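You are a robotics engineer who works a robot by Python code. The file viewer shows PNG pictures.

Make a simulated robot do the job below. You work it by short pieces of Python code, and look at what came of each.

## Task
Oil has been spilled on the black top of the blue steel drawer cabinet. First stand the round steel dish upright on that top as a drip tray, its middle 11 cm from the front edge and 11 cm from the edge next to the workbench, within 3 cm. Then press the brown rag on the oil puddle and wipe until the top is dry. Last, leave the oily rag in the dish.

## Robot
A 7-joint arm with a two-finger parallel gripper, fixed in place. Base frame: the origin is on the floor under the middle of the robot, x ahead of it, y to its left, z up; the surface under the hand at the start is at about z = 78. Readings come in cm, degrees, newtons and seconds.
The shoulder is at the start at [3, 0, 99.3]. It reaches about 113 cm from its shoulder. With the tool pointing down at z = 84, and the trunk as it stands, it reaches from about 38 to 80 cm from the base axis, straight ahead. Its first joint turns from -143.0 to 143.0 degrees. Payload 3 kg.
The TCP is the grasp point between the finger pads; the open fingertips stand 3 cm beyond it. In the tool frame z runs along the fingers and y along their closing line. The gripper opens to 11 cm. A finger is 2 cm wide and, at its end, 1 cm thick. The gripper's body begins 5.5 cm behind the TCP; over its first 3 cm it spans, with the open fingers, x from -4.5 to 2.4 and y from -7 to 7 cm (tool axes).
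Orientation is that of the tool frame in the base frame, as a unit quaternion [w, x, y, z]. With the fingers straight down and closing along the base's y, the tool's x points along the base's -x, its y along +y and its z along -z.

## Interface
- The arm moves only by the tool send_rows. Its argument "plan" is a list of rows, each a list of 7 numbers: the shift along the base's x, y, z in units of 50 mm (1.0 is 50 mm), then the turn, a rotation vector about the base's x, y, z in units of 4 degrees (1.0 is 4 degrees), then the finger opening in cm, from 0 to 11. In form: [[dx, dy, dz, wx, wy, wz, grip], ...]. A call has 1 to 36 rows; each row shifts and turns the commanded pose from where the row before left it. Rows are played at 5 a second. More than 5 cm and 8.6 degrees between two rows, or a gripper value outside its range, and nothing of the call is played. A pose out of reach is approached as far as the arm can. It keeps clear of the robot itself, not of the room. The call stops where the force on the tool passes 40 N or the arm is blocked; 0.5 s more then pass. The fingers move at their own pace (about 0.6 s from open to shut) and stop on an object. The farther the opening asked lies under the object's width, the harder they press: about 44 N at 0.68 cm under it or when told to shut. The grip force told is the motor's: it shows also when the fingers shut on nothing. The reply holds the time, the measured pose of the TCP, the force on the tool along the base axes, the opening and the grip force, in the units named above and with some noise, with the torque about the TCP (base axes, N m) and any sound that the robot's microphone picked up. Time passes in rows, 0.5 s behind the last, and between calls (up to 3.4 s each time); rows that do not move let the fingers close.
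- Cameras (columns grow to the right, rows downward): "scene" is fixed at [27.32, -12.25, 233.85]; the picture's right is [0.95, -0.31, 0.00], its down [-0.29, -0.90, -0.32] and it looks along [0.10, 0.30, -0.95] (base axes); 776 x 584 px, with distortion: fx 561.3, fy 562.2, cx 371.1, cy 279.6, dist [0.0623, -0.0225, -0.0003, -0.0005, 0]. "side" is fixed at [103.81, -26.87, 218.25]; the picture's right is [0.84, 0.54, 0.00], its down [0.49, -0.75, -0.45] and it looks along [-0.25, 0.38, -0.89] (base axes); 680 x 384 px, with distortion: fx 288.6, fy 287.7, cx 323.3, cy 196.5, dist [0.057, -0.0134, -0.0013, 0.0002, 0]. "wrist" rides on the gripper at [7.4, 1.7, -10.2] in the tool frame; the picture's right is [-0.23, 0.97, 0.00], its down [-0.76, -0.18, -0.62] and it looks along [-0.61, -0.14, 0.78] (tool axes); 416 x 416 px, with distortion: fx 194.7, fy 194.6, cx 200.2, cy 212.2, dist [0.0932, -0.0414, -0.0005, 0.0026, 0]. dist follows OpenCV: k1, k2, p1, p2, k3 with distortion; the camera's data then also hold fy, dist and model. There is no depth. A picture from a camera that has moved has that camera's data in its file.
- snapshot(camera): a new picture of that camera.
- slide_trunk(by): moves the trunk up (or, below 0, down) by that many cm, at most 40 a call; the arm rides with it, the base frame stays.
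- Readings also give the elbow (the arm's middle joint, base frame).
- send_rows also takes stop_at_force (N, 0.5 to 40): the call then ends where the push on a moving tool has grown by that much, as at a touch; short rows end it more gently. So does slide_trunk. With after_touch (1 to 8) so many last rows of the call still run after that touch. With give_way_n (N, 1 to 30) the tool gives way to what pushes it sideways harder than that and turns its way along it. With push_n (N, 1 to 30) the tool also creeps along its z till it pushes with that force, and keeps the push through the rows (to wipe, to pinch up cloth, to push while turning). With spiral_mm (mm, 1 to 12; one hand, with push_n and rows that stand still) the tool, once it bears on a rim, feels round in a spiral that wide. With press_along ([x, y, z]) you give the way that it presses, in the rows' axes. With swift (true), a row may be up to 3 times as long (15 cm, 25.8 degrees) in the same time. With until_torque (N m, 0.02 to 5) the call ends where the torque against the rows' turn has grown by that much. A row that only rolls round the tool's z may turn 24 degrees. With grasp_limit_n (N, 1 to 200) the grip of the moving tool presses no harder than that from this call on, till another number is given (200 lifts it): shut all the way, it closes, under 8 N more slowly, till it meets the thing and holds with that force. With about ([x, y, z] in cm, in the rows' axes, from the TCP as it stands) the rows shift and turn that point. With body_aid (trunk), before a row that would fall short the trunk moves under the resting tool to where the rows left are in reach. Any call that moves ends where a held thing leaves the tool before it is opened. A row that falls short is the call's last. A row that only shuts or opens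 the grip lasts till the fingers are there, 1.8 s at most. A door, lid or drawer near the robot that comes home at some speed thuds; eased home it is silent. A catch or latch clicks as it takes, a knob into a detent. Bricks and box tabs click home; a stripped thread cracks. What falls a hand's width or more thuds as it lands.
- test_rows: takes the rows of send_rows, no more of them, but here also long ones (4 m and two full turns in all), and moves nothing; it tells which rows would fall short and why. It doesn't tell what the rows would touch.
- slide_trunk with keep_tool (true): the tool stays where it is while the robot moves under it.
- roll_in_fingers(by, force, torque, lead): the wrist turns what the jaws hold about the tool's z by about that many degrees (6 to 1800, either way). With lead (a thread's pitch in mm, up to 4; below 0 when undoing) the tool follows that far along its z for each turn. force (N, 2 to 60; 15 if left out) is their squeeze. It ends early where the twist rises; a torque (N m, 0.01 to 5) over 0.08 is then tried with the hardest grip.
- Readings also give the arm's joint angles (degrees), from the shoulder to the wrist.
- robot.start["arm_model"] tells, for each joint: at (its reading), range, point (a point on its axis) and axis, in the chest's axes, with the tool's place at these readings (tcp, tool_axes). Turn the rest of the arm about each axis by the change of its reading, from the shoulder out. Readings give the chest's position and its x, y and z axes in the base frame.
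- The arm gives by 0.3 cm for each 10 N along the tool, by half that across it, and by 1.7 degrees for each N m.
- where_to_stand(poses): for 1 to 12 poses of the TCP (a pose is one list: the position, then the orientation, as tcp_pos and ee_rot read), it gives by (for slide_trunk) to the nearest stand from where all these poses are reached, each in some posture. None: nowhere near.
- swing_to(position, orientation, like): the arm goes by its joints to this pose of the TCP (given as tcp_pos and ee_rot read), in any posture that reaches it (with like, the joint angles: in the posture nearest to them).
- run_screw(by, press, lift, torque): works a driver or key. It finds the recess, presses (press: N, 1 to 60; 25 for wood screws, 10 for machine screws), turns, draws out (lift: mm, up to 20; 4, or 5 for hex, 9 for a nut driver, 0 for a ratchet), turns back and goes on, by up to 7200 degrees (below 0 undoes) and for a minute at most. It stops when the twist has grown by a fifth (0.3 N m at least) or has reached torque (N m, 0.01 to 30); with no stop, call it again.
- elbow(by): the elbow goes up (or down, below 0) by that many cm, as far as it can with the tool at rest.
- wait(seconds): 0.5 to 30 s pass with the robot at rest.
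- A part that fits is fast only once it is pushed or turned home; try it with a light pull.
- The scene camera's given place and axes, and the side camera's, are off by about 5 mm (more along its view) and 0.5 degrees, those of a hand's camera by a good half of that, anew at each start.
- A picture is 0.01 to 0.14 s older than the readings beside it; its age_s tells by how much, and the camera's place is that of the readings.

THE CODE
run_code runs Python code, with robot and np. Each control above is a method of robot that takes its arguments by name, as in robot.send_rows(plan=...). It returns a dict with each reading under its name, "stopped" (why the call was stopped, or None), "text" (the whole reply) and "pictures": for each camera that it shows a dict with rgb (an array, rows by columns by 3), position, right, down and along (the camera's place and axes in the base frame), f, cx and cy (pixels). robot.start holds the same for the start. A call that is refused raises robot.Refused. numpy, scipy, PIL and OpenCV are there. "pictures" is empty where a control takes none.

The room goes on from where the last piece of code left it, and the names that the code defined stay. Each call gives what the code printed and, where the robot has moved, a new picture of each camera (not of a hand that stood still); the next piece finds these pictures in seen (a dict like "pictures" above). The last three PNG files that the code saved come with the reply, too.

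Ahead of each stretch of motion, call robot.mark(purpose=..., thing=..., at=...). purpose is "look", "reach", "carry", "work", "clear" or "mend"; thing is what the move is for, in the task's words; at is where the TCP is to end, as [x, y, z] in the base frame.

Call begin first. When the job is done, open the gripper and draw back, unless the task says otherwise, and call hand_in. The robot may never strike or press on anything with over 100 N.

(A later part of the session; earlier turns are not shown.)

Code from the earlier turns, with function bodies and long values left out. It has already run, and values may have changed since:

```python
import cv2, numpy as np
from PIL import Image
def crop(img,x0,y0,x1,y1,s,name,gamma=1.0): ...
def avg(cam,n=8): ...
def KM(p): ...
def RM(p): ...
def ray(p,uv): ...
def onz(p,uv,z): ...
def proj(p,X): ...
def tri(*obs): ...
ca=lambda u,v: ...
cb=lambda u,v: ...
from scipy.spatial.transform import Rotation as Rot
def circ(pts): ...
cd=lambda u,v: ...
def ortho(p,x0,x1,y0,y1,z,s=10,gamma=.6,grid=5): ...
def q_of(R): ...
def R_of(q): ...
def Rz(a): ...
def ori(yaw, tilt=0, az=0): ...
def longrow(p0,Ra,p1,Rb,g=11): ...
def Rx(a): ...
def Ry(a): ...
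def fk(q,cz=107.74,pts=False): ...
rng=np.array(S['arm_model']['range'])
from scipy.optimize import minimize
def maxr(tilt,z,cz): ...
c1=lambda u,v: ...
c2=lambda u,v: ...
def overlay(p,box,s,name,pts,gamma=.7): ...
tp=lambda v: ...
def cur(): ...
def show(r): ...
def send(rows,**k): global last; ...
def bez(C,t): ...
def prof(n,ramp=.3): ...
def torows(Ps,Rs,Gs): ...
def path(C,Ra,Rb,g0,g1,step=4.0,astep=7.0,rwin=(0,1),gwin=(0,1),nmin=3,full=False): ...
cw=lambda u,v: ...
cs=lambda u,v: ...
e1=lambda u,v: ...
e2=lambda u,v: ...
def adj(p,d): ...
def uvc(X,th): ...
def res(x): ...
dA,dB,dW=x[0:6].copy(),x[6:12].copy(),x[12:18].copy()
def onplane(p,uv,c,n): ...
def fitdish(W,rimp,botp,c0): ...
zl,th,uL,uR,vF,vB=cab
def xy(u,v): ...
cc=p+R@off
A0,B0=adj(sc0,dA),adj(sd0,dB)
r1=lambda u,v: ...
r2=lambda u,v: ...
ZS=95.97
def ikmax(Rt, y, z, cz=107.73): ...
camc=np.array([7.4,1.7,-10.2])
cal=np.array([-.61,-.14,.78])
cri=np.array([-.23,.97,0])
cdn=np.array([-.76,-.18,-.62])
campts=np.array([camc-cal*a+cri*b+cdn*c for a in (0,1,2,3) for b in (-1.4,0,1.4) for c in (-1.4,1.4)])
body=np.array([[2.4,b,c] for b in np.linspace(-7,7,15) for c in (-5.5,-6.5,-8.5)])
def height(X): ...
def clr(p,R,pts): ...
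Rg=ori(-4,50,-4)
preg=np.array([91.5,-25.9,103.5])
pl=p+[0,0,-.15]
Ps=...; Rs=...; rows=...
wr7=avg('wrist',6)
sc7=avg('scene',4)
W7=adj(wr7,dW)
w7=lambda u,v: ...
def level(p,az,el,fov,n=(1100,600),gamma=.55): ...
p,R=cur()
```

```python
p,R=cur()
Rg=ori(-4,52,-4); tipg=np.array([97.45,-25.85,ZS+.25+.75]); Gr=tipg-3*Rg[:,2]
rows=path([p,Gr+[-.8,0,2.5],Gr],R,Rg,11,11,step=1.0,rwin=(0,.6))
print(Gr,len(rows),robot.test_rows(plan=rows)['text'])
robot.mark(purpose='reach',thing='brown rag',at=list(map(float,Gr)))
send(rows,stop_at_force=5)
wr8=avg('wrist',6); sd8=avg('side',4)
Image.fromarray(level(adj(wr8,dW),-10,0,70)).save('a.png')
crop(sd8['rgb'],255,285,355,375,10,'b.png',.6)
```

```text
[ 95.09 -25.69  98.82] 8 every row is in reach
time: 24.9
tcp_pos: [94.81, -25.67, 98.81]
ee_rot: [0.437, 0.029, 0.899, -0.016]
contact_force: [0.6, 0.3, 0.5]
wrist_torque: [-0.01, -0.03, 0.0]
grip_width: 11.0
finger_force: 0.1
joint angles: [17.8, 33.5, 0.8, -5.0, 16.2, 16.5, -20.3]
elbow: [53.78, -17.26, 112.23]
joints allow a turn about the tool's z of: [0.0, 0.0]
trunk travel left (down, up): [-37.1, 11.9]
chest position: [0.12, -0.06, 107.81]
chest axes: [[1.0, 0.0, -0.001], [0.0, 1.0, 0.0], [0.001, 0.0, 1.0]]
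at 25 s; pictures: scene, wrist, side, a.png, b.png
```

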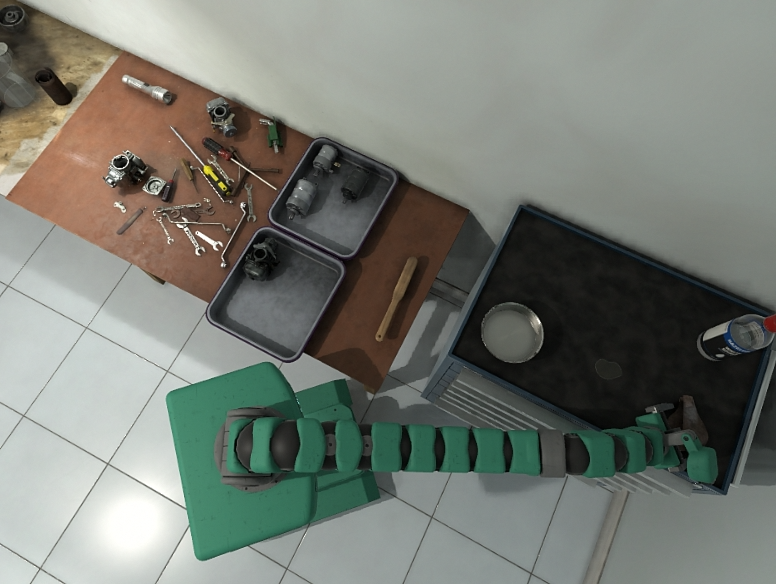

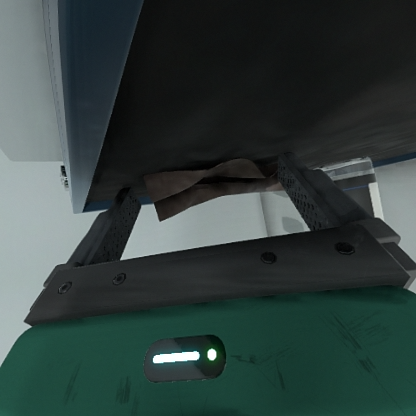

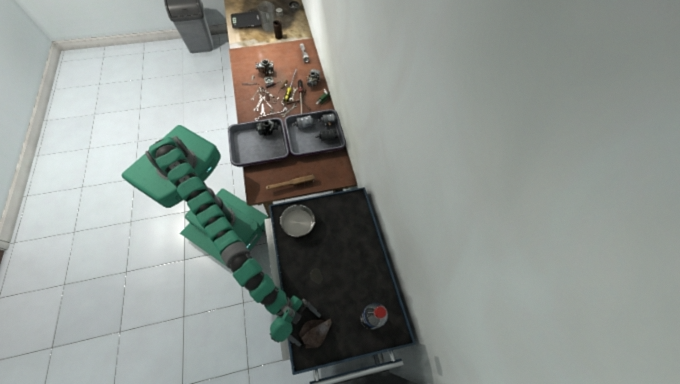

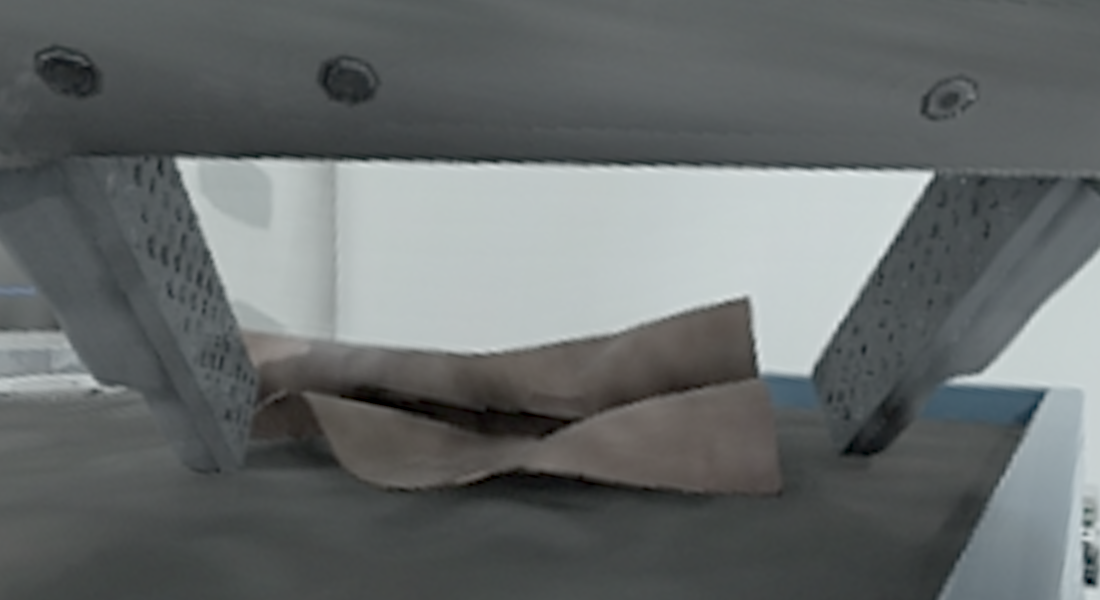

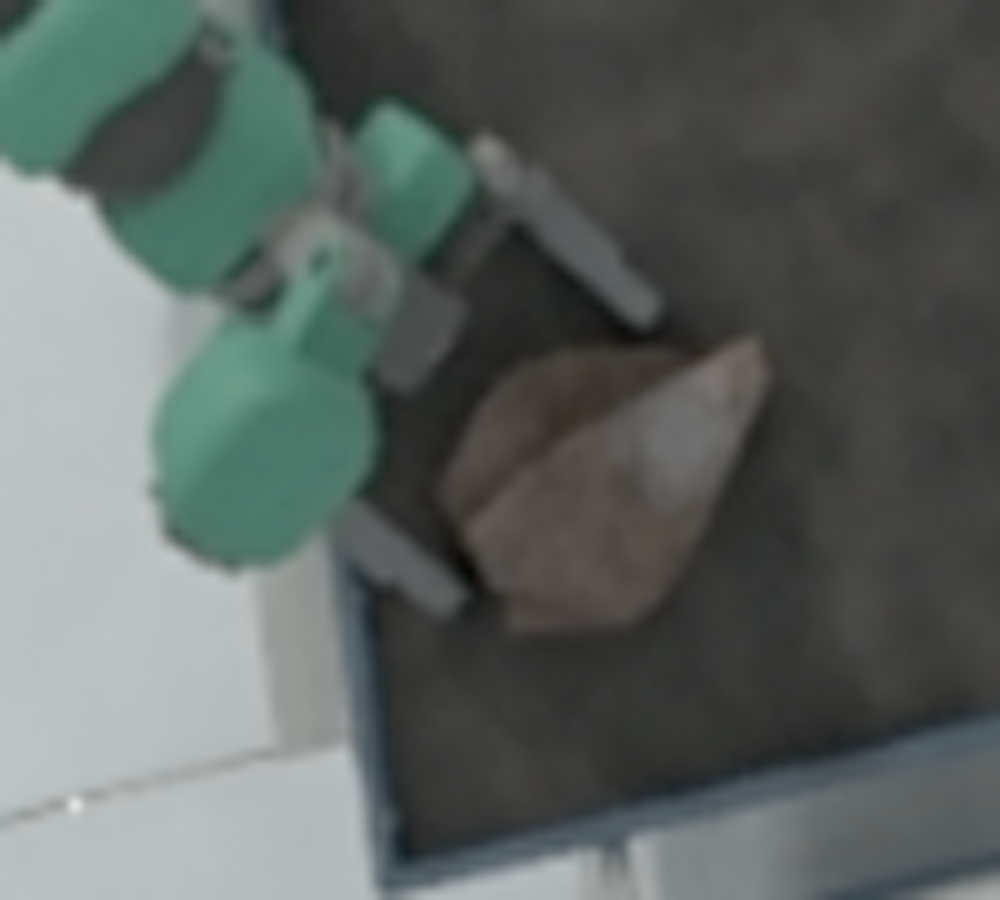

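```python
send([[0,0,0,0,0,0,g] for g in (9.8,8.8,7.8,6.8)],grasp_limit_n=20)
def look(az=None,el=0,fov=70,box=(255,285,355,375),s=10):
    global wr,sd_,sc_
    wr=avg('wrist',6); sd_=avg('side',6); sc_=avg('scene',6)
    a=wr['along']
    Image.fromarray(level(adj(wr,dW),np.degrees(np.arctan2(a[1],a[0])) if az is None else az,el,fov,n=(1100,750))).save('a.png')
    crop(sd_['rgb'],*box,s,'b.png',.6)
look(-10,-5)
```

```text
time: 28.1
tcp_pos: [94.82, -25.68, 98.78]
ee_rot: [0.436, 0.031, 0.899, -0.018]
contact_force: [-1.2, -0.2, -0.9]
mean force: [0.04, 0.01, 0.05]
wrist_torque: [0.02, 0.01, -0.01]
grip_width: 6.61
finger_force: 0.1
joint angles: [18.3, 32.9, 0.4, -4.0, 16.0, 15.9, -20.4]
elbow: [53.54, -17.12, 113.2]
joints allow a turn about the tool's z of: [0.0, 0.0]
trunk travel left (down, up): [-37.1, 11.9]
chest position: [0.07, 0.04, 107.35]
chest axes: [[1.0, 0.0, -0.0009], [0.0, 1.0, 0.0], [0.0009, 0.0, 1.0]]
at 28 s; pictures: scene, wrist, side, a.png, b.png
```

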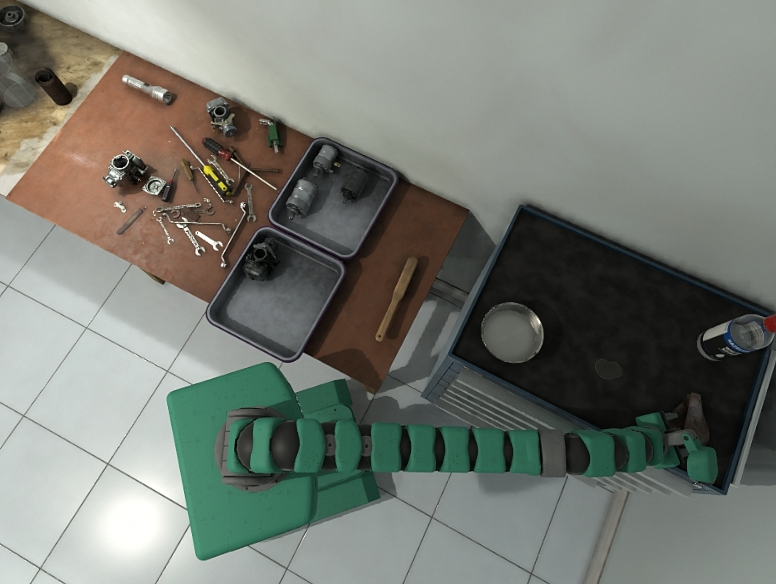

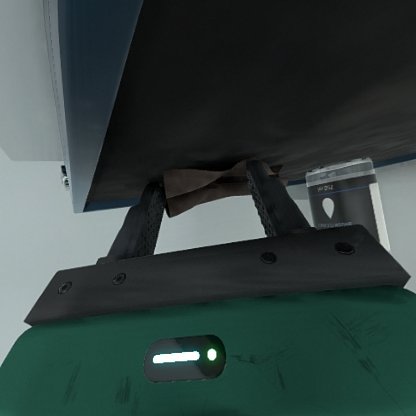

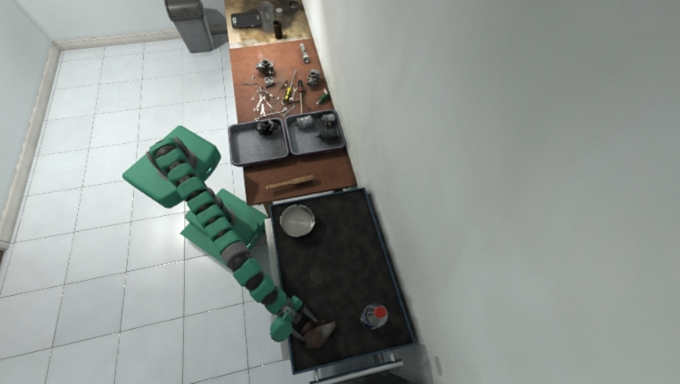

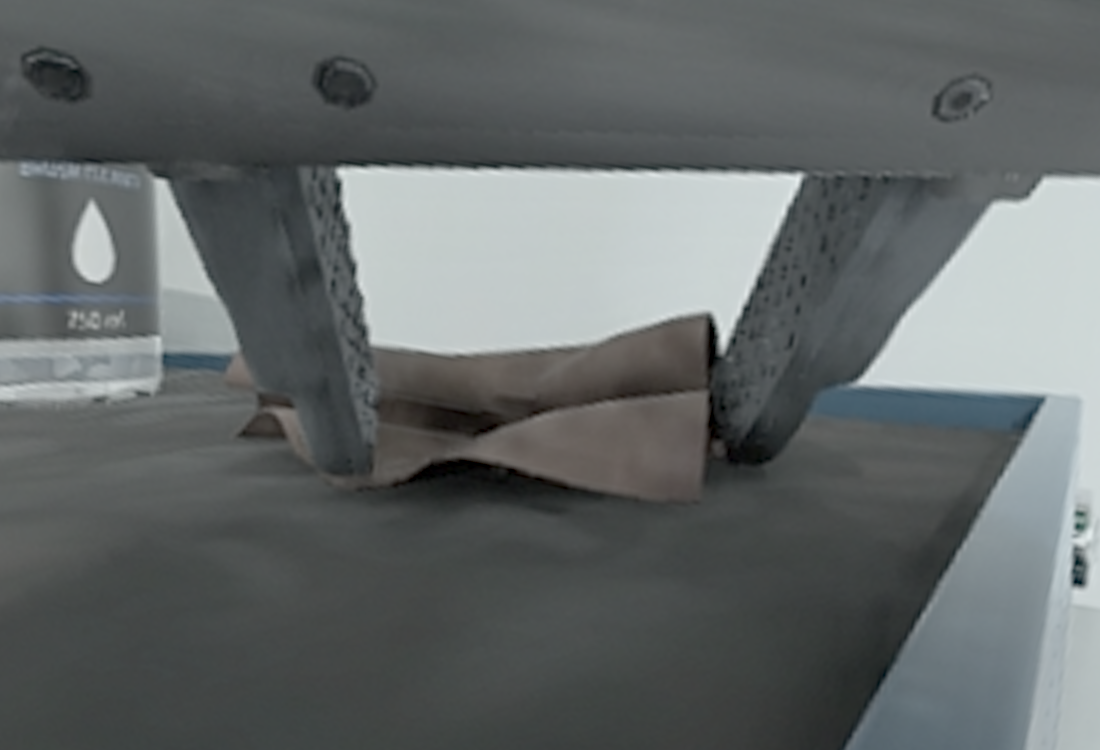

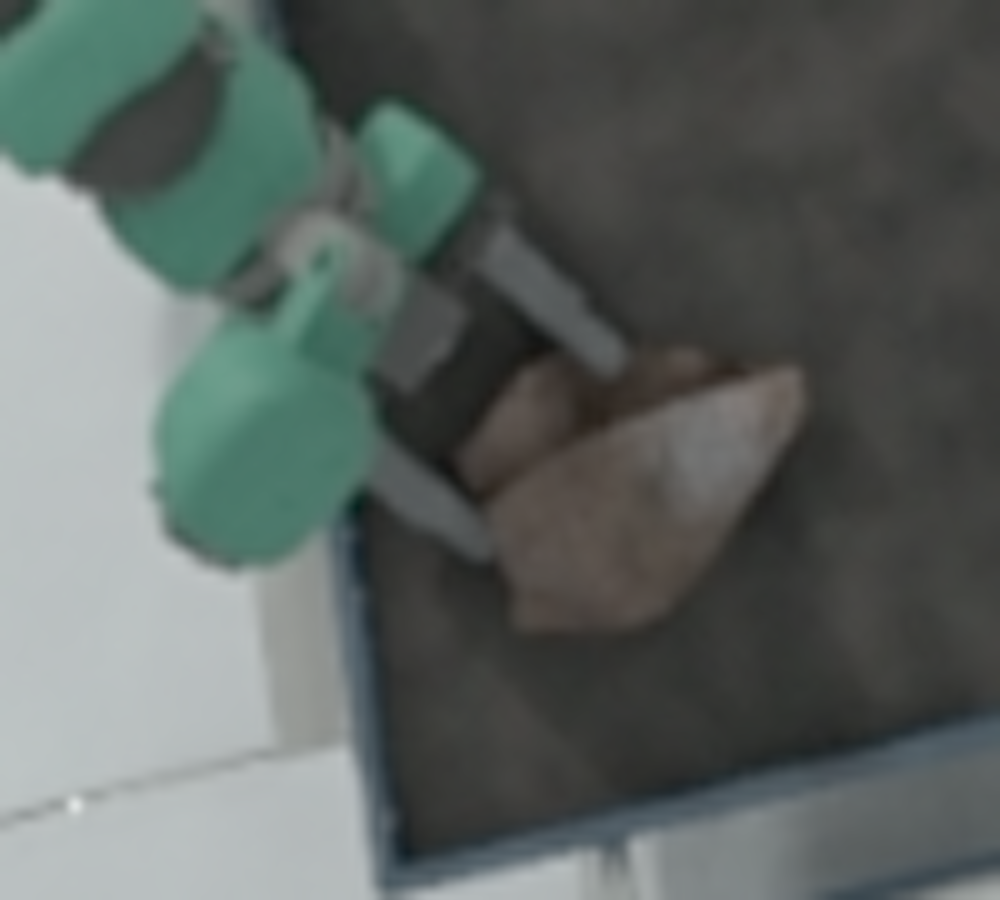

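```python
send([[0,0,-.04,0,0,0,6.8]]*3,stop_at_force=3)
look(-10,-5)
```

```text
time: 29.4
tcp_pos: [95.0, -25.68, 98.71]
ee_rot: [0.439, 0.032, 0.898, -0.016]
contact_force: [0.4, -0.5, 2.2]
wrist_torque: [0.11, -0.08, 0.0]
grip_width: 6.92
finger_force: 0.0
joint angles: [18.5, 32.9, 0.3, -4.0, 16.2, 15.8, -20.5]
elbow: [53.59, -17.27, 112.91]
joints allow a turn about the tool's z of: [10.0, -40.0]
trunk travel left (down, up): [-36.9, 12.1]
chest position: [0.06, 0.04, 107.35]
chest axes: [[1.0, 0.0, -0.0007], [0.0, 1.0, 0.0], [0.0007, 0.0, 1.0]]
stopped in row 3: the force on the tool changed by as much as was asked; the commanded pose now lies on the row's line, as far along as the tool got
at 29 s; pictures: scene, wrist, side, a.png, b.png
```

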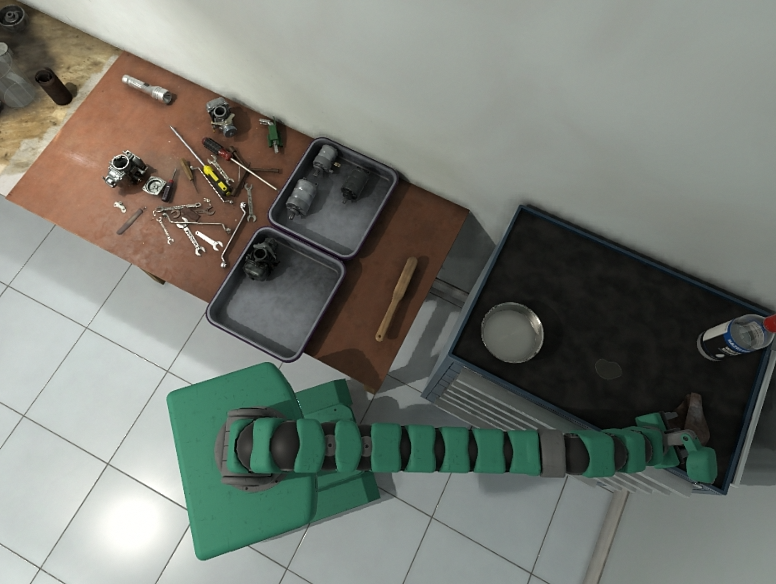

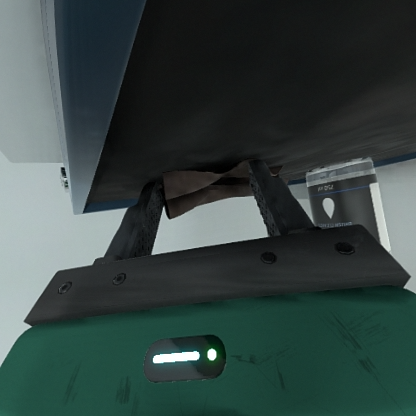

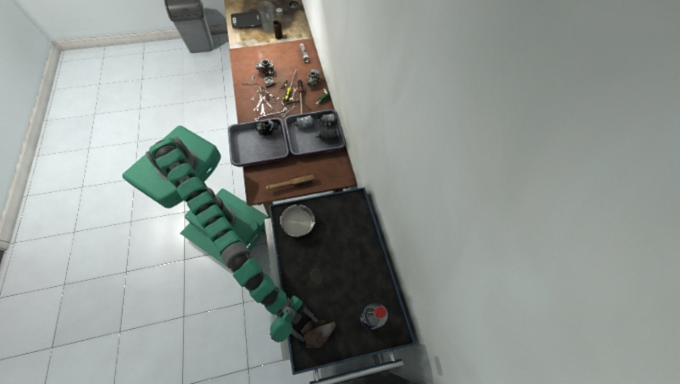

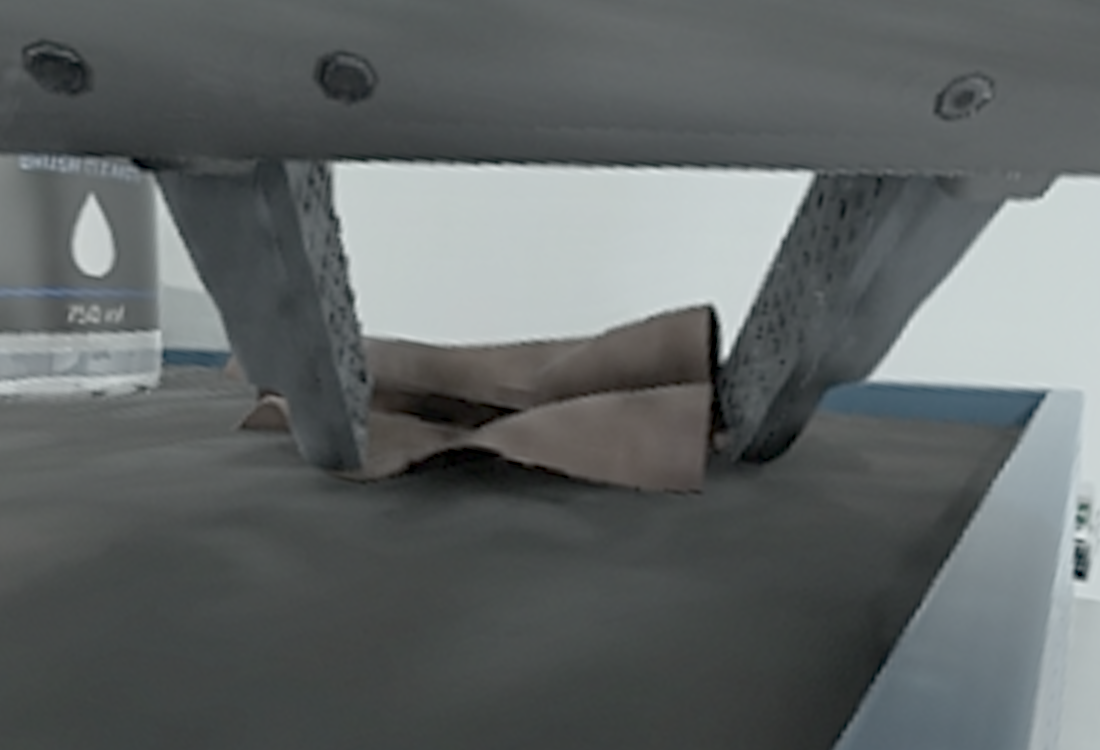

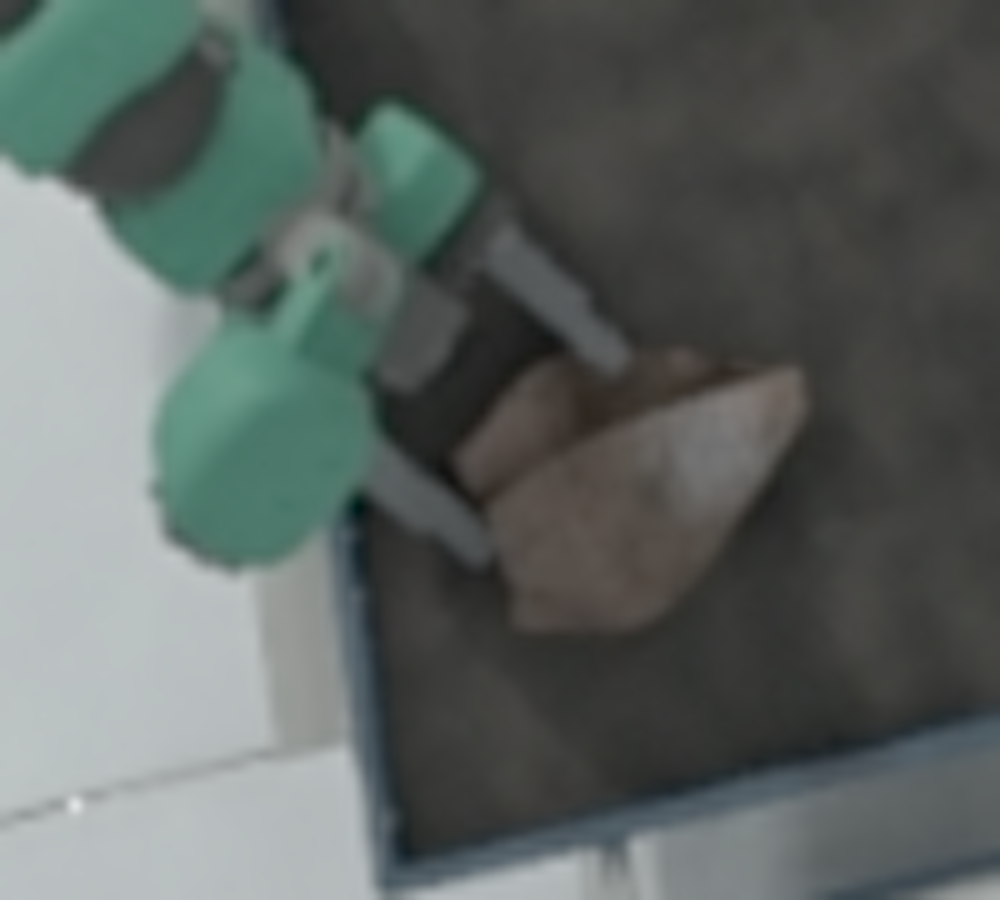

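```python
p,R=cur()
d=R[:,1].copy(); d[2]=0
gs=[5.6,4.4,3.2,2.0,0.8,0,0]; sh_=[0.3,.55,.55,.55,.55,.3,0]
rows=[[d[0]*s/5,d[1]*s/5,(-.02 if i==0 else 0),0,0,0,g] for i,(g,s) in enumerate(zip(gs,sh_))]
robot.mark(purpose='reach',thing='brown rag',at=list(map(float,p+d*sum(sh_))))
send(rows,grasp_limit_n=200)
look(-10,-5)
```

```text
time: 31.3
tcp_pos: [95.12, -22.82, 98.83]
ee_rot: [0.439, 0.032, 0.898, -0.017]
contact_force: [-1.4, 0.5, 5.3]
wrist_torque: [0.02, -0.08, 0.0]
grip_width: 0.25
finger_force: 37.2
joint angles: [17.7, 29.9, -0.7, 1.1, 16.8, 11.9, -21.5]
elbow: [53.63, -15.9, 116.93]
joints allow a turn about the tool's z of: [190.0, -160.0]
trunk travel left (down, up): [-36.9, 12.1]
chest position: [0.04, 0.04, 107.37]
chest axes: [[1.0, 0.0, -0.0005], [0.0, 1.0, 0.0], [0.0005, 0.0, 1.0]]
at 32 s; pictures: scene, wrist, side, a.png, b.png
```

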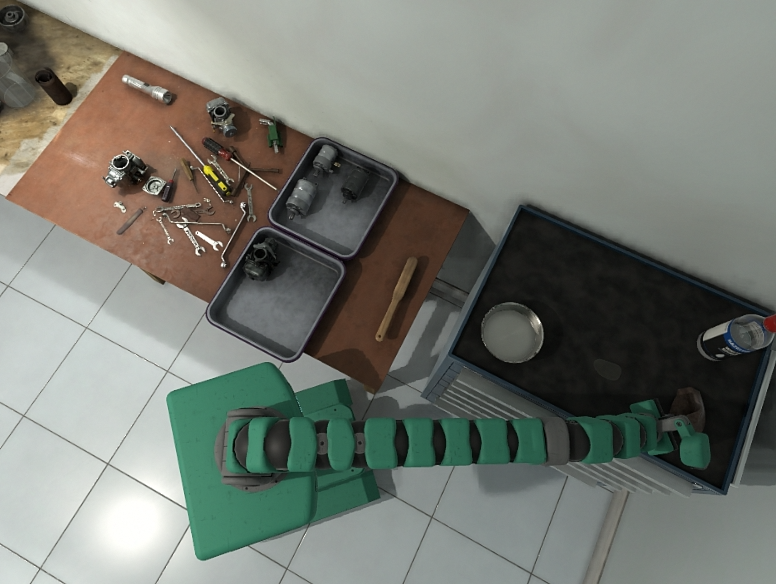

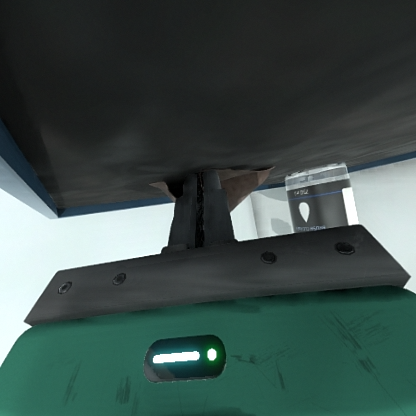

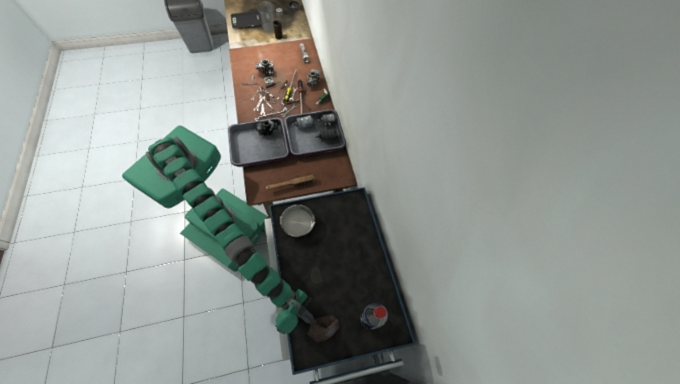

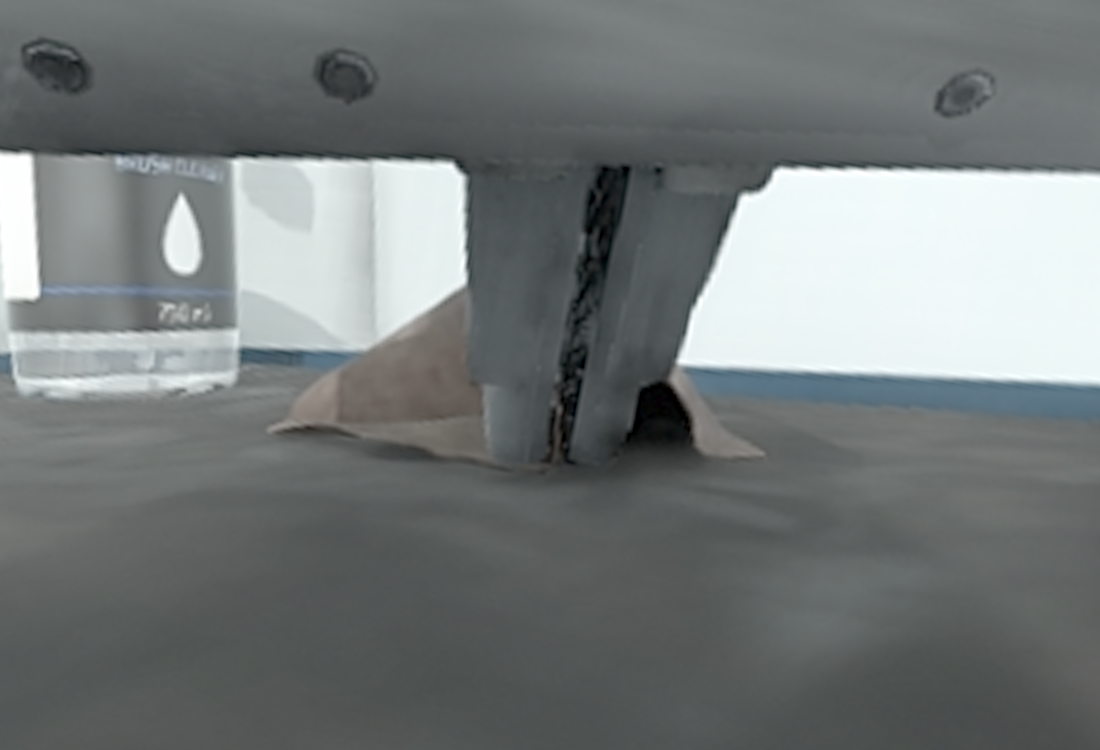

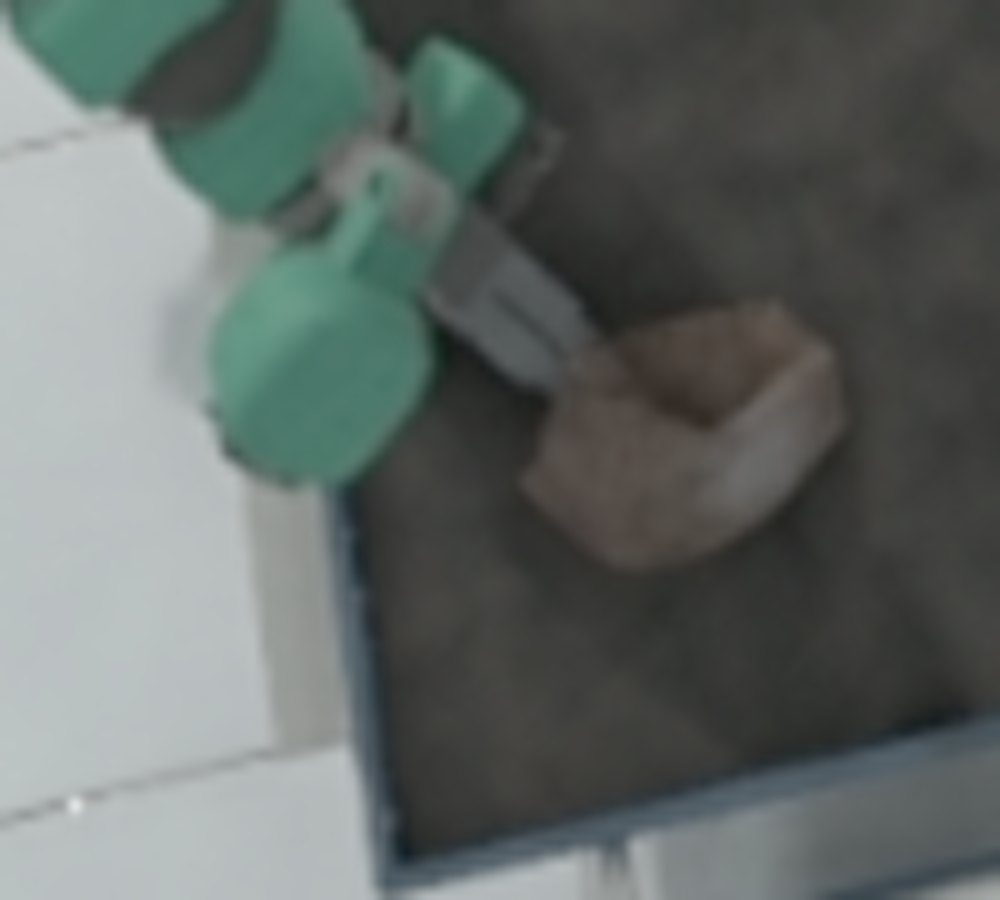

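```python
p,R=cur()
Rw=ori(-5,32,-5); pud=np.array([88.6,-7.7])
ab=np.array([85.0,-7.8,109.5])
rows=path([p,p+[-3,1.5,9],ab+[2,-5,1],ab],R,Rw,0,0,step=2.4,rwin=(0,.8))
print(len(rows),robot.test_rows(plan=rows)['text'])
robot.mark(purpose='carry',thing='brown rag',at=list(map(float,ab)))
send(rows)
look(-10,-25,80,box=(265,230,365,320))
crop(sc_['rgb'],540,310,700,440,6,'c.png',.6)
```

```text
13 every row is in reach
time: 34.7
tcp_pos: [85.18, -7.88, 109.32]
ee_rot: [0.275, 0.042, 0.96, -0.01]
contact_force: [0.1, -0.3, -0.1]
wrist_torque: [-0.01, -0.02, -0.01]
grip_width: 0.26
finger_force: 37.7
joint angles: [8.2, 19.9, -1.7, 9.2, 2.3, 17.1, -0.6]
elbow: [49.4, -4.71, 135.11]
joints allow a turn about the tool's z of: [180.0, -180.0]
trunk travel left (down, up): [-36.9, 12.1]
chest position: [0.07, 0.03, 107.37]
chest axes: [[1.0, 0.0, -0.0008], [0.0, 1.0, 0.0], [0.0008, 0.0, 1.0]]
at 35 s; pictures: scene, wrist, side, a.png, b.png, c.png
```

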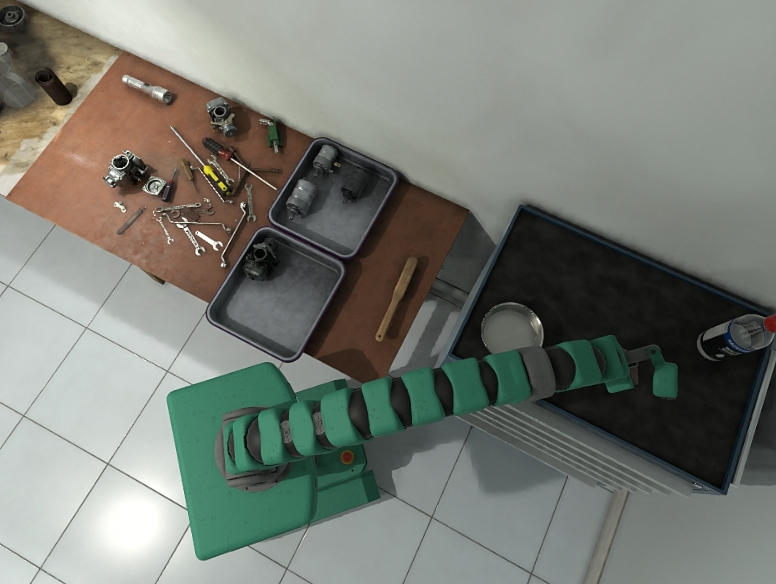

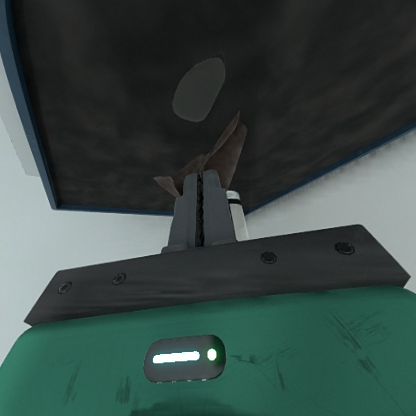

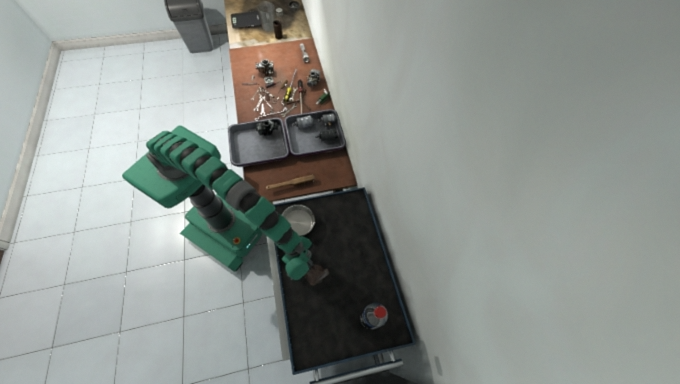

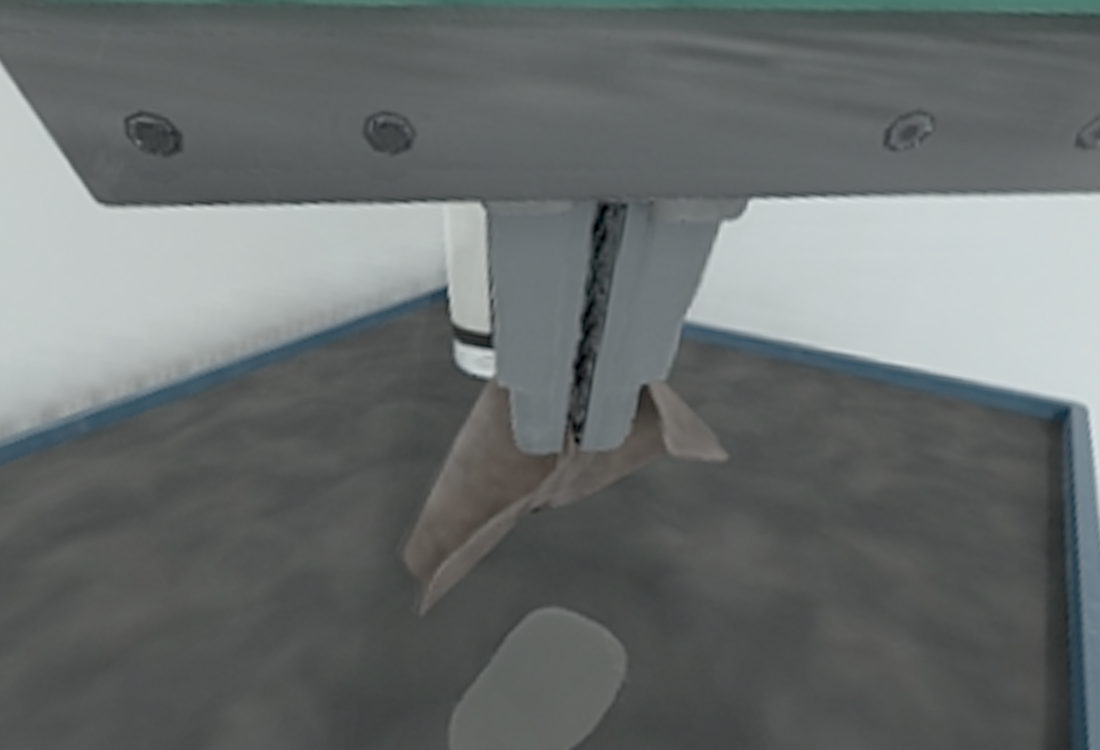

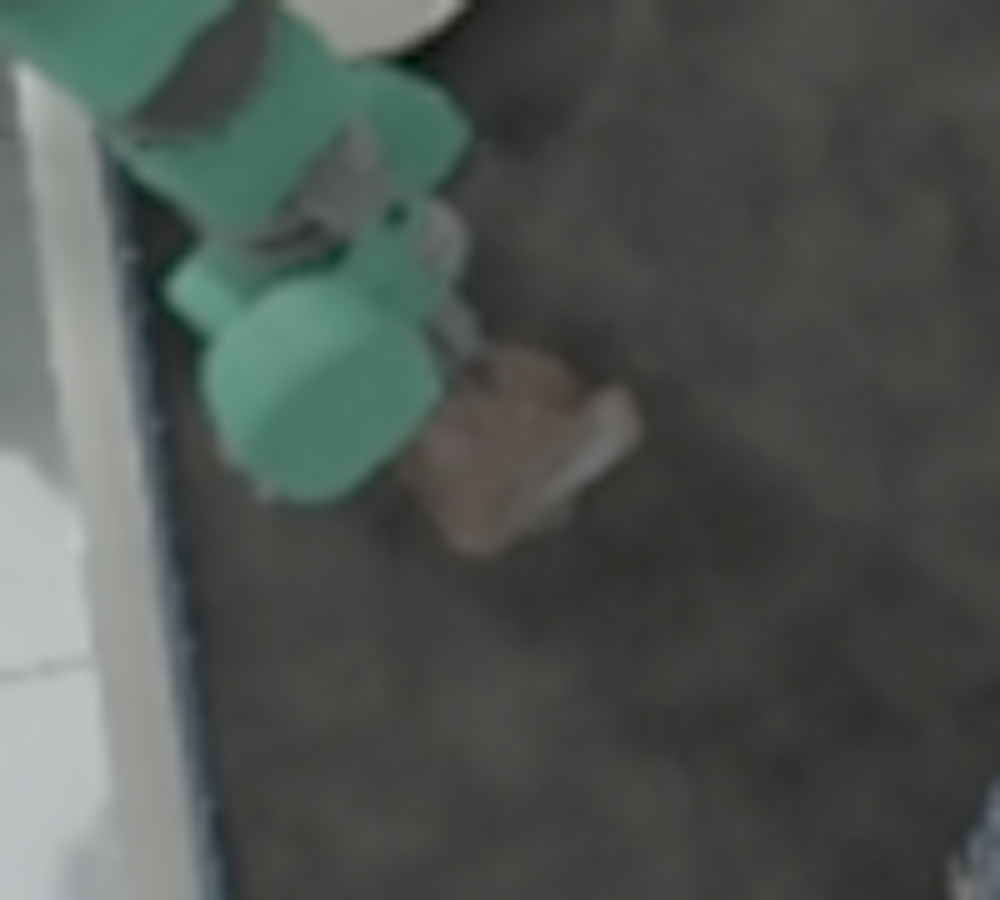

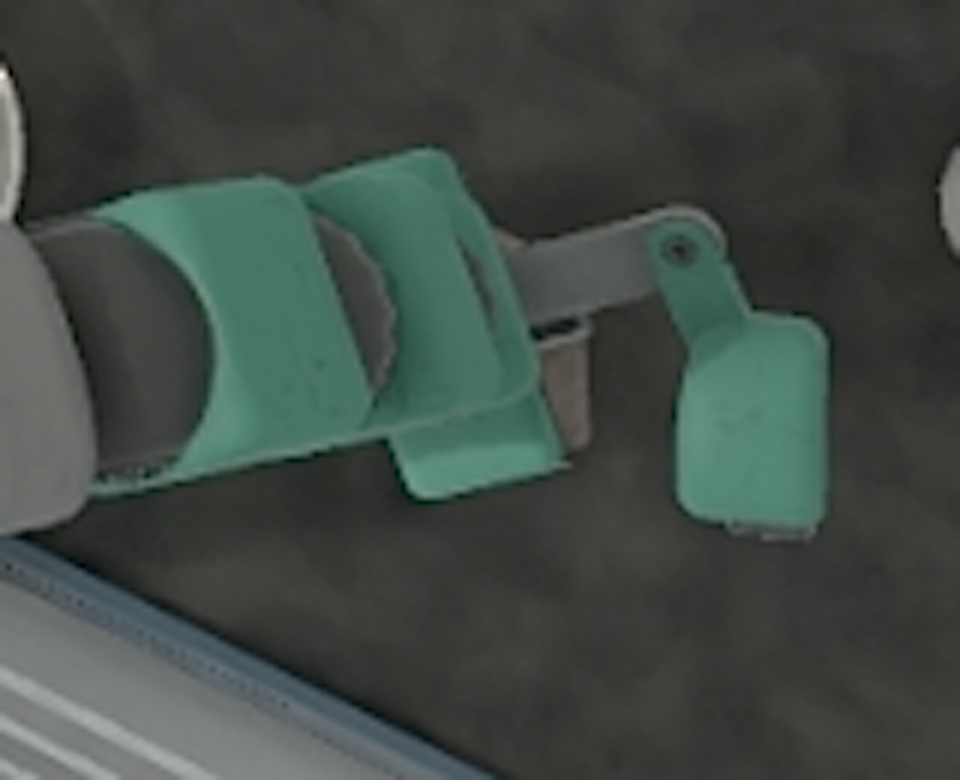

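```python
p,R=cur(); W9=adj(wr,dW); B9=adj(sd_,dB); s9=lambda u,v:(265+(u+.5)/10-.5,230+(v+.5)/10-.5)
wr9=wr
im=np.array(Image.open('b.png')).copy()
for q,col in [((240,110),(255,0,0)),((247,128),(0,255,0)),((153,177),(0,0,255)),((203,153),(255,255,0))]:
    for z in range(98,108):
        X=onz(W9,q,z); u,v=proj(B9,X)[0]; u=int((u-265+.5)*10); v=int((v-230+.5)*10)
        cv2.circle(im,(u,v),3,col,-1); cv2.putText(im,str(z%100),(u+4,v),0,.45,col)
    print(q,[onz(W9,q,z) for z in (100,102,104)])
Image.fromarray(im).save('b.png')
Image.fromarray(ortho(W9,76,102,-20,4,96.05,36)).save('a.png')
```

```text
(240, 110) [array([ 87.92,  -3.65, 100.  ]), array([ 85.87,  -3.83, 102.  ]), array([ 83.81,  -4.01, 104.  ])]
(247, 128) [array([ 90.41,  -3.17, 100.  ]), array([ 88.01,  -3.42, 102.  ]), array([ 85.6 ,  -3.67, 104.  ])]
(153, 177) [array([ 94.18, -15.77, 100.  ]), array([ 91.24, -14.23, 102.  ]), array([ 88.29, -12.68, 104.  ])]
(203, 153) [array([ 92.21,  -8.25, 100.  ]), array([ 89.55,  -7.78, 102.  ]), array([ 86.88,  -7.31, 104.  ])]
at 35 s; pictures: b.png, a.png
```

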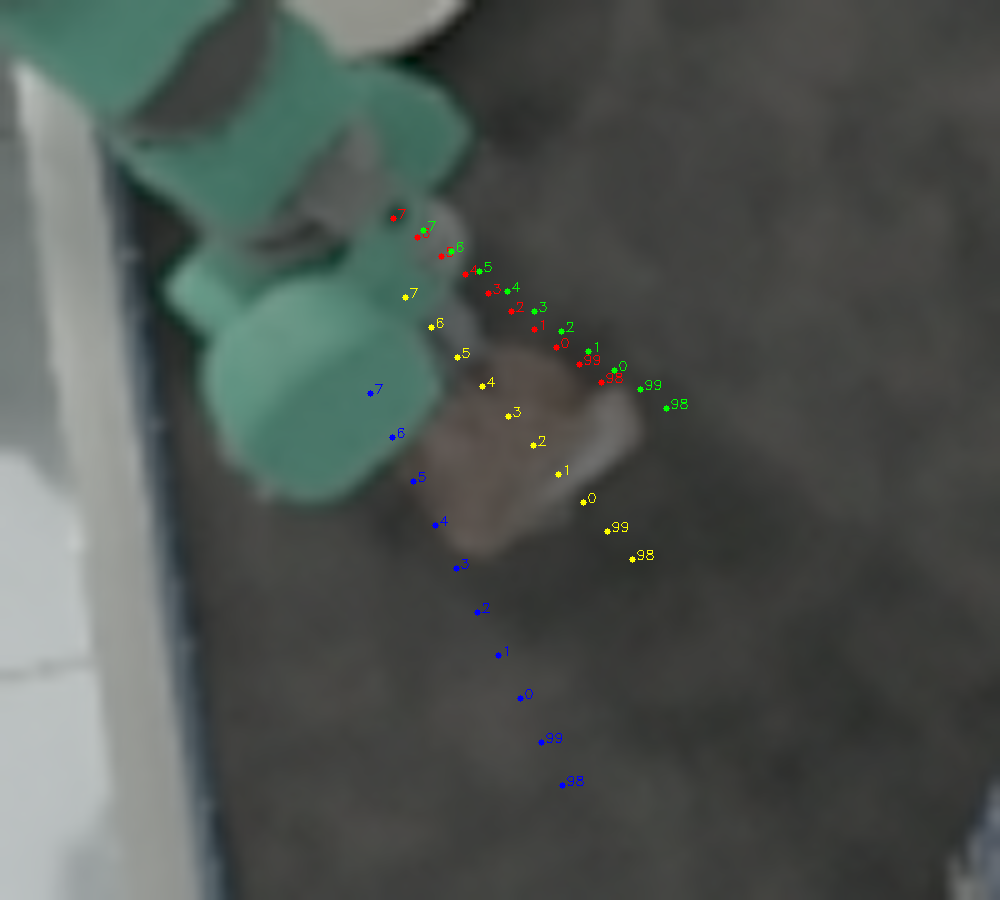

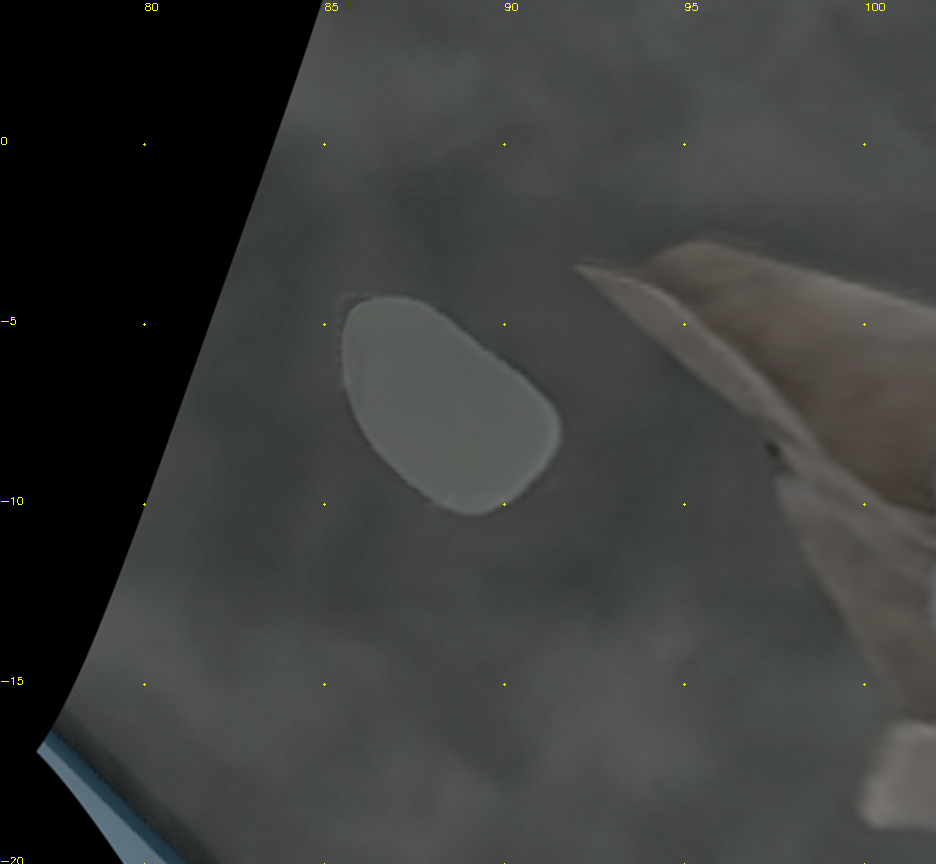

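```python
p,R=cur()
Rw=ori(-5,23,-5); o3=3*Rw[:,2]
e=np.array([88.2,-7.3,97.9])-o3
rows,Ps,Rs=path([p,np.array([82,-11,104.5])-o3,np.array([83.5,-10.3,100.5])-o3,e],R,Rw,0,0,step=1.3,rwin=(0,.4),full=True)
print(np.array([a+3*b[:,2] for a,b in zip(Ps,Rs)]))
print(robot.test_rows(plan=rows+[[0,0,-.3,0,0,0,0]])['text'])
robot.mark(purpose='work',thing='brown rag on the oil puddle',at=list(map(float,e-[0,0,1.2])))
send(rows)
look(-10,-25,80,box=(265,230,365,320))
```

```text
[[ 86.76  -8.01 106.77]
 [ 86.55  -8.14 106.67]
 [ 85.97  -8.5  106.34]
 [ 85.16  -9.02 105.75]
 [ 84.34  -9.54 104.85]
 [ 83.84  -9.88 103.69]
 [ 83.88  -9.9  102.44]
 [ 84.36  -9.66 101.32]
 [ 85.04  -9.26 100.36]
 [ 85.85  -8.78  99.55]
 [ 86.71  -8.24  98.85]
 [ 87.48  -7.76  98.33]
 [ 88.01  -7.42  98.01]
 [ 88.2   -7.3   97.9 ]]
every row is in reach
time: 37.7
tcp_pos: [86.93, -7.12, 100.49]
ee_rot: [0.199, 0.041, 0.979, -0.01]
contact_force: [-0.4, 0.3, -0.1]
wrist_torque: [-0.05, 0.01, -0.03]
grip_width: 0.26
finger_force: 37.8
joint angles: [7.5, 25.7, -1.9, 2.8, 0.2, 22.8, 1.1]
elbow: [53.93, -4.48, 125.91]
joints allow a turn about the tool's z of: [180.0, -180.0]
trunk travel left (down, up): [-36.9, 12.1]
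chest position: [0.07, 0.04, 107.37]
chest axes: [[1.0, 0.0, -0.0008], [0.0, 1.0, 0.0], [0.0008, 0.0, 1.0]]
at 38 s; pictures: scene, wrist, side, a.png, b.png
```

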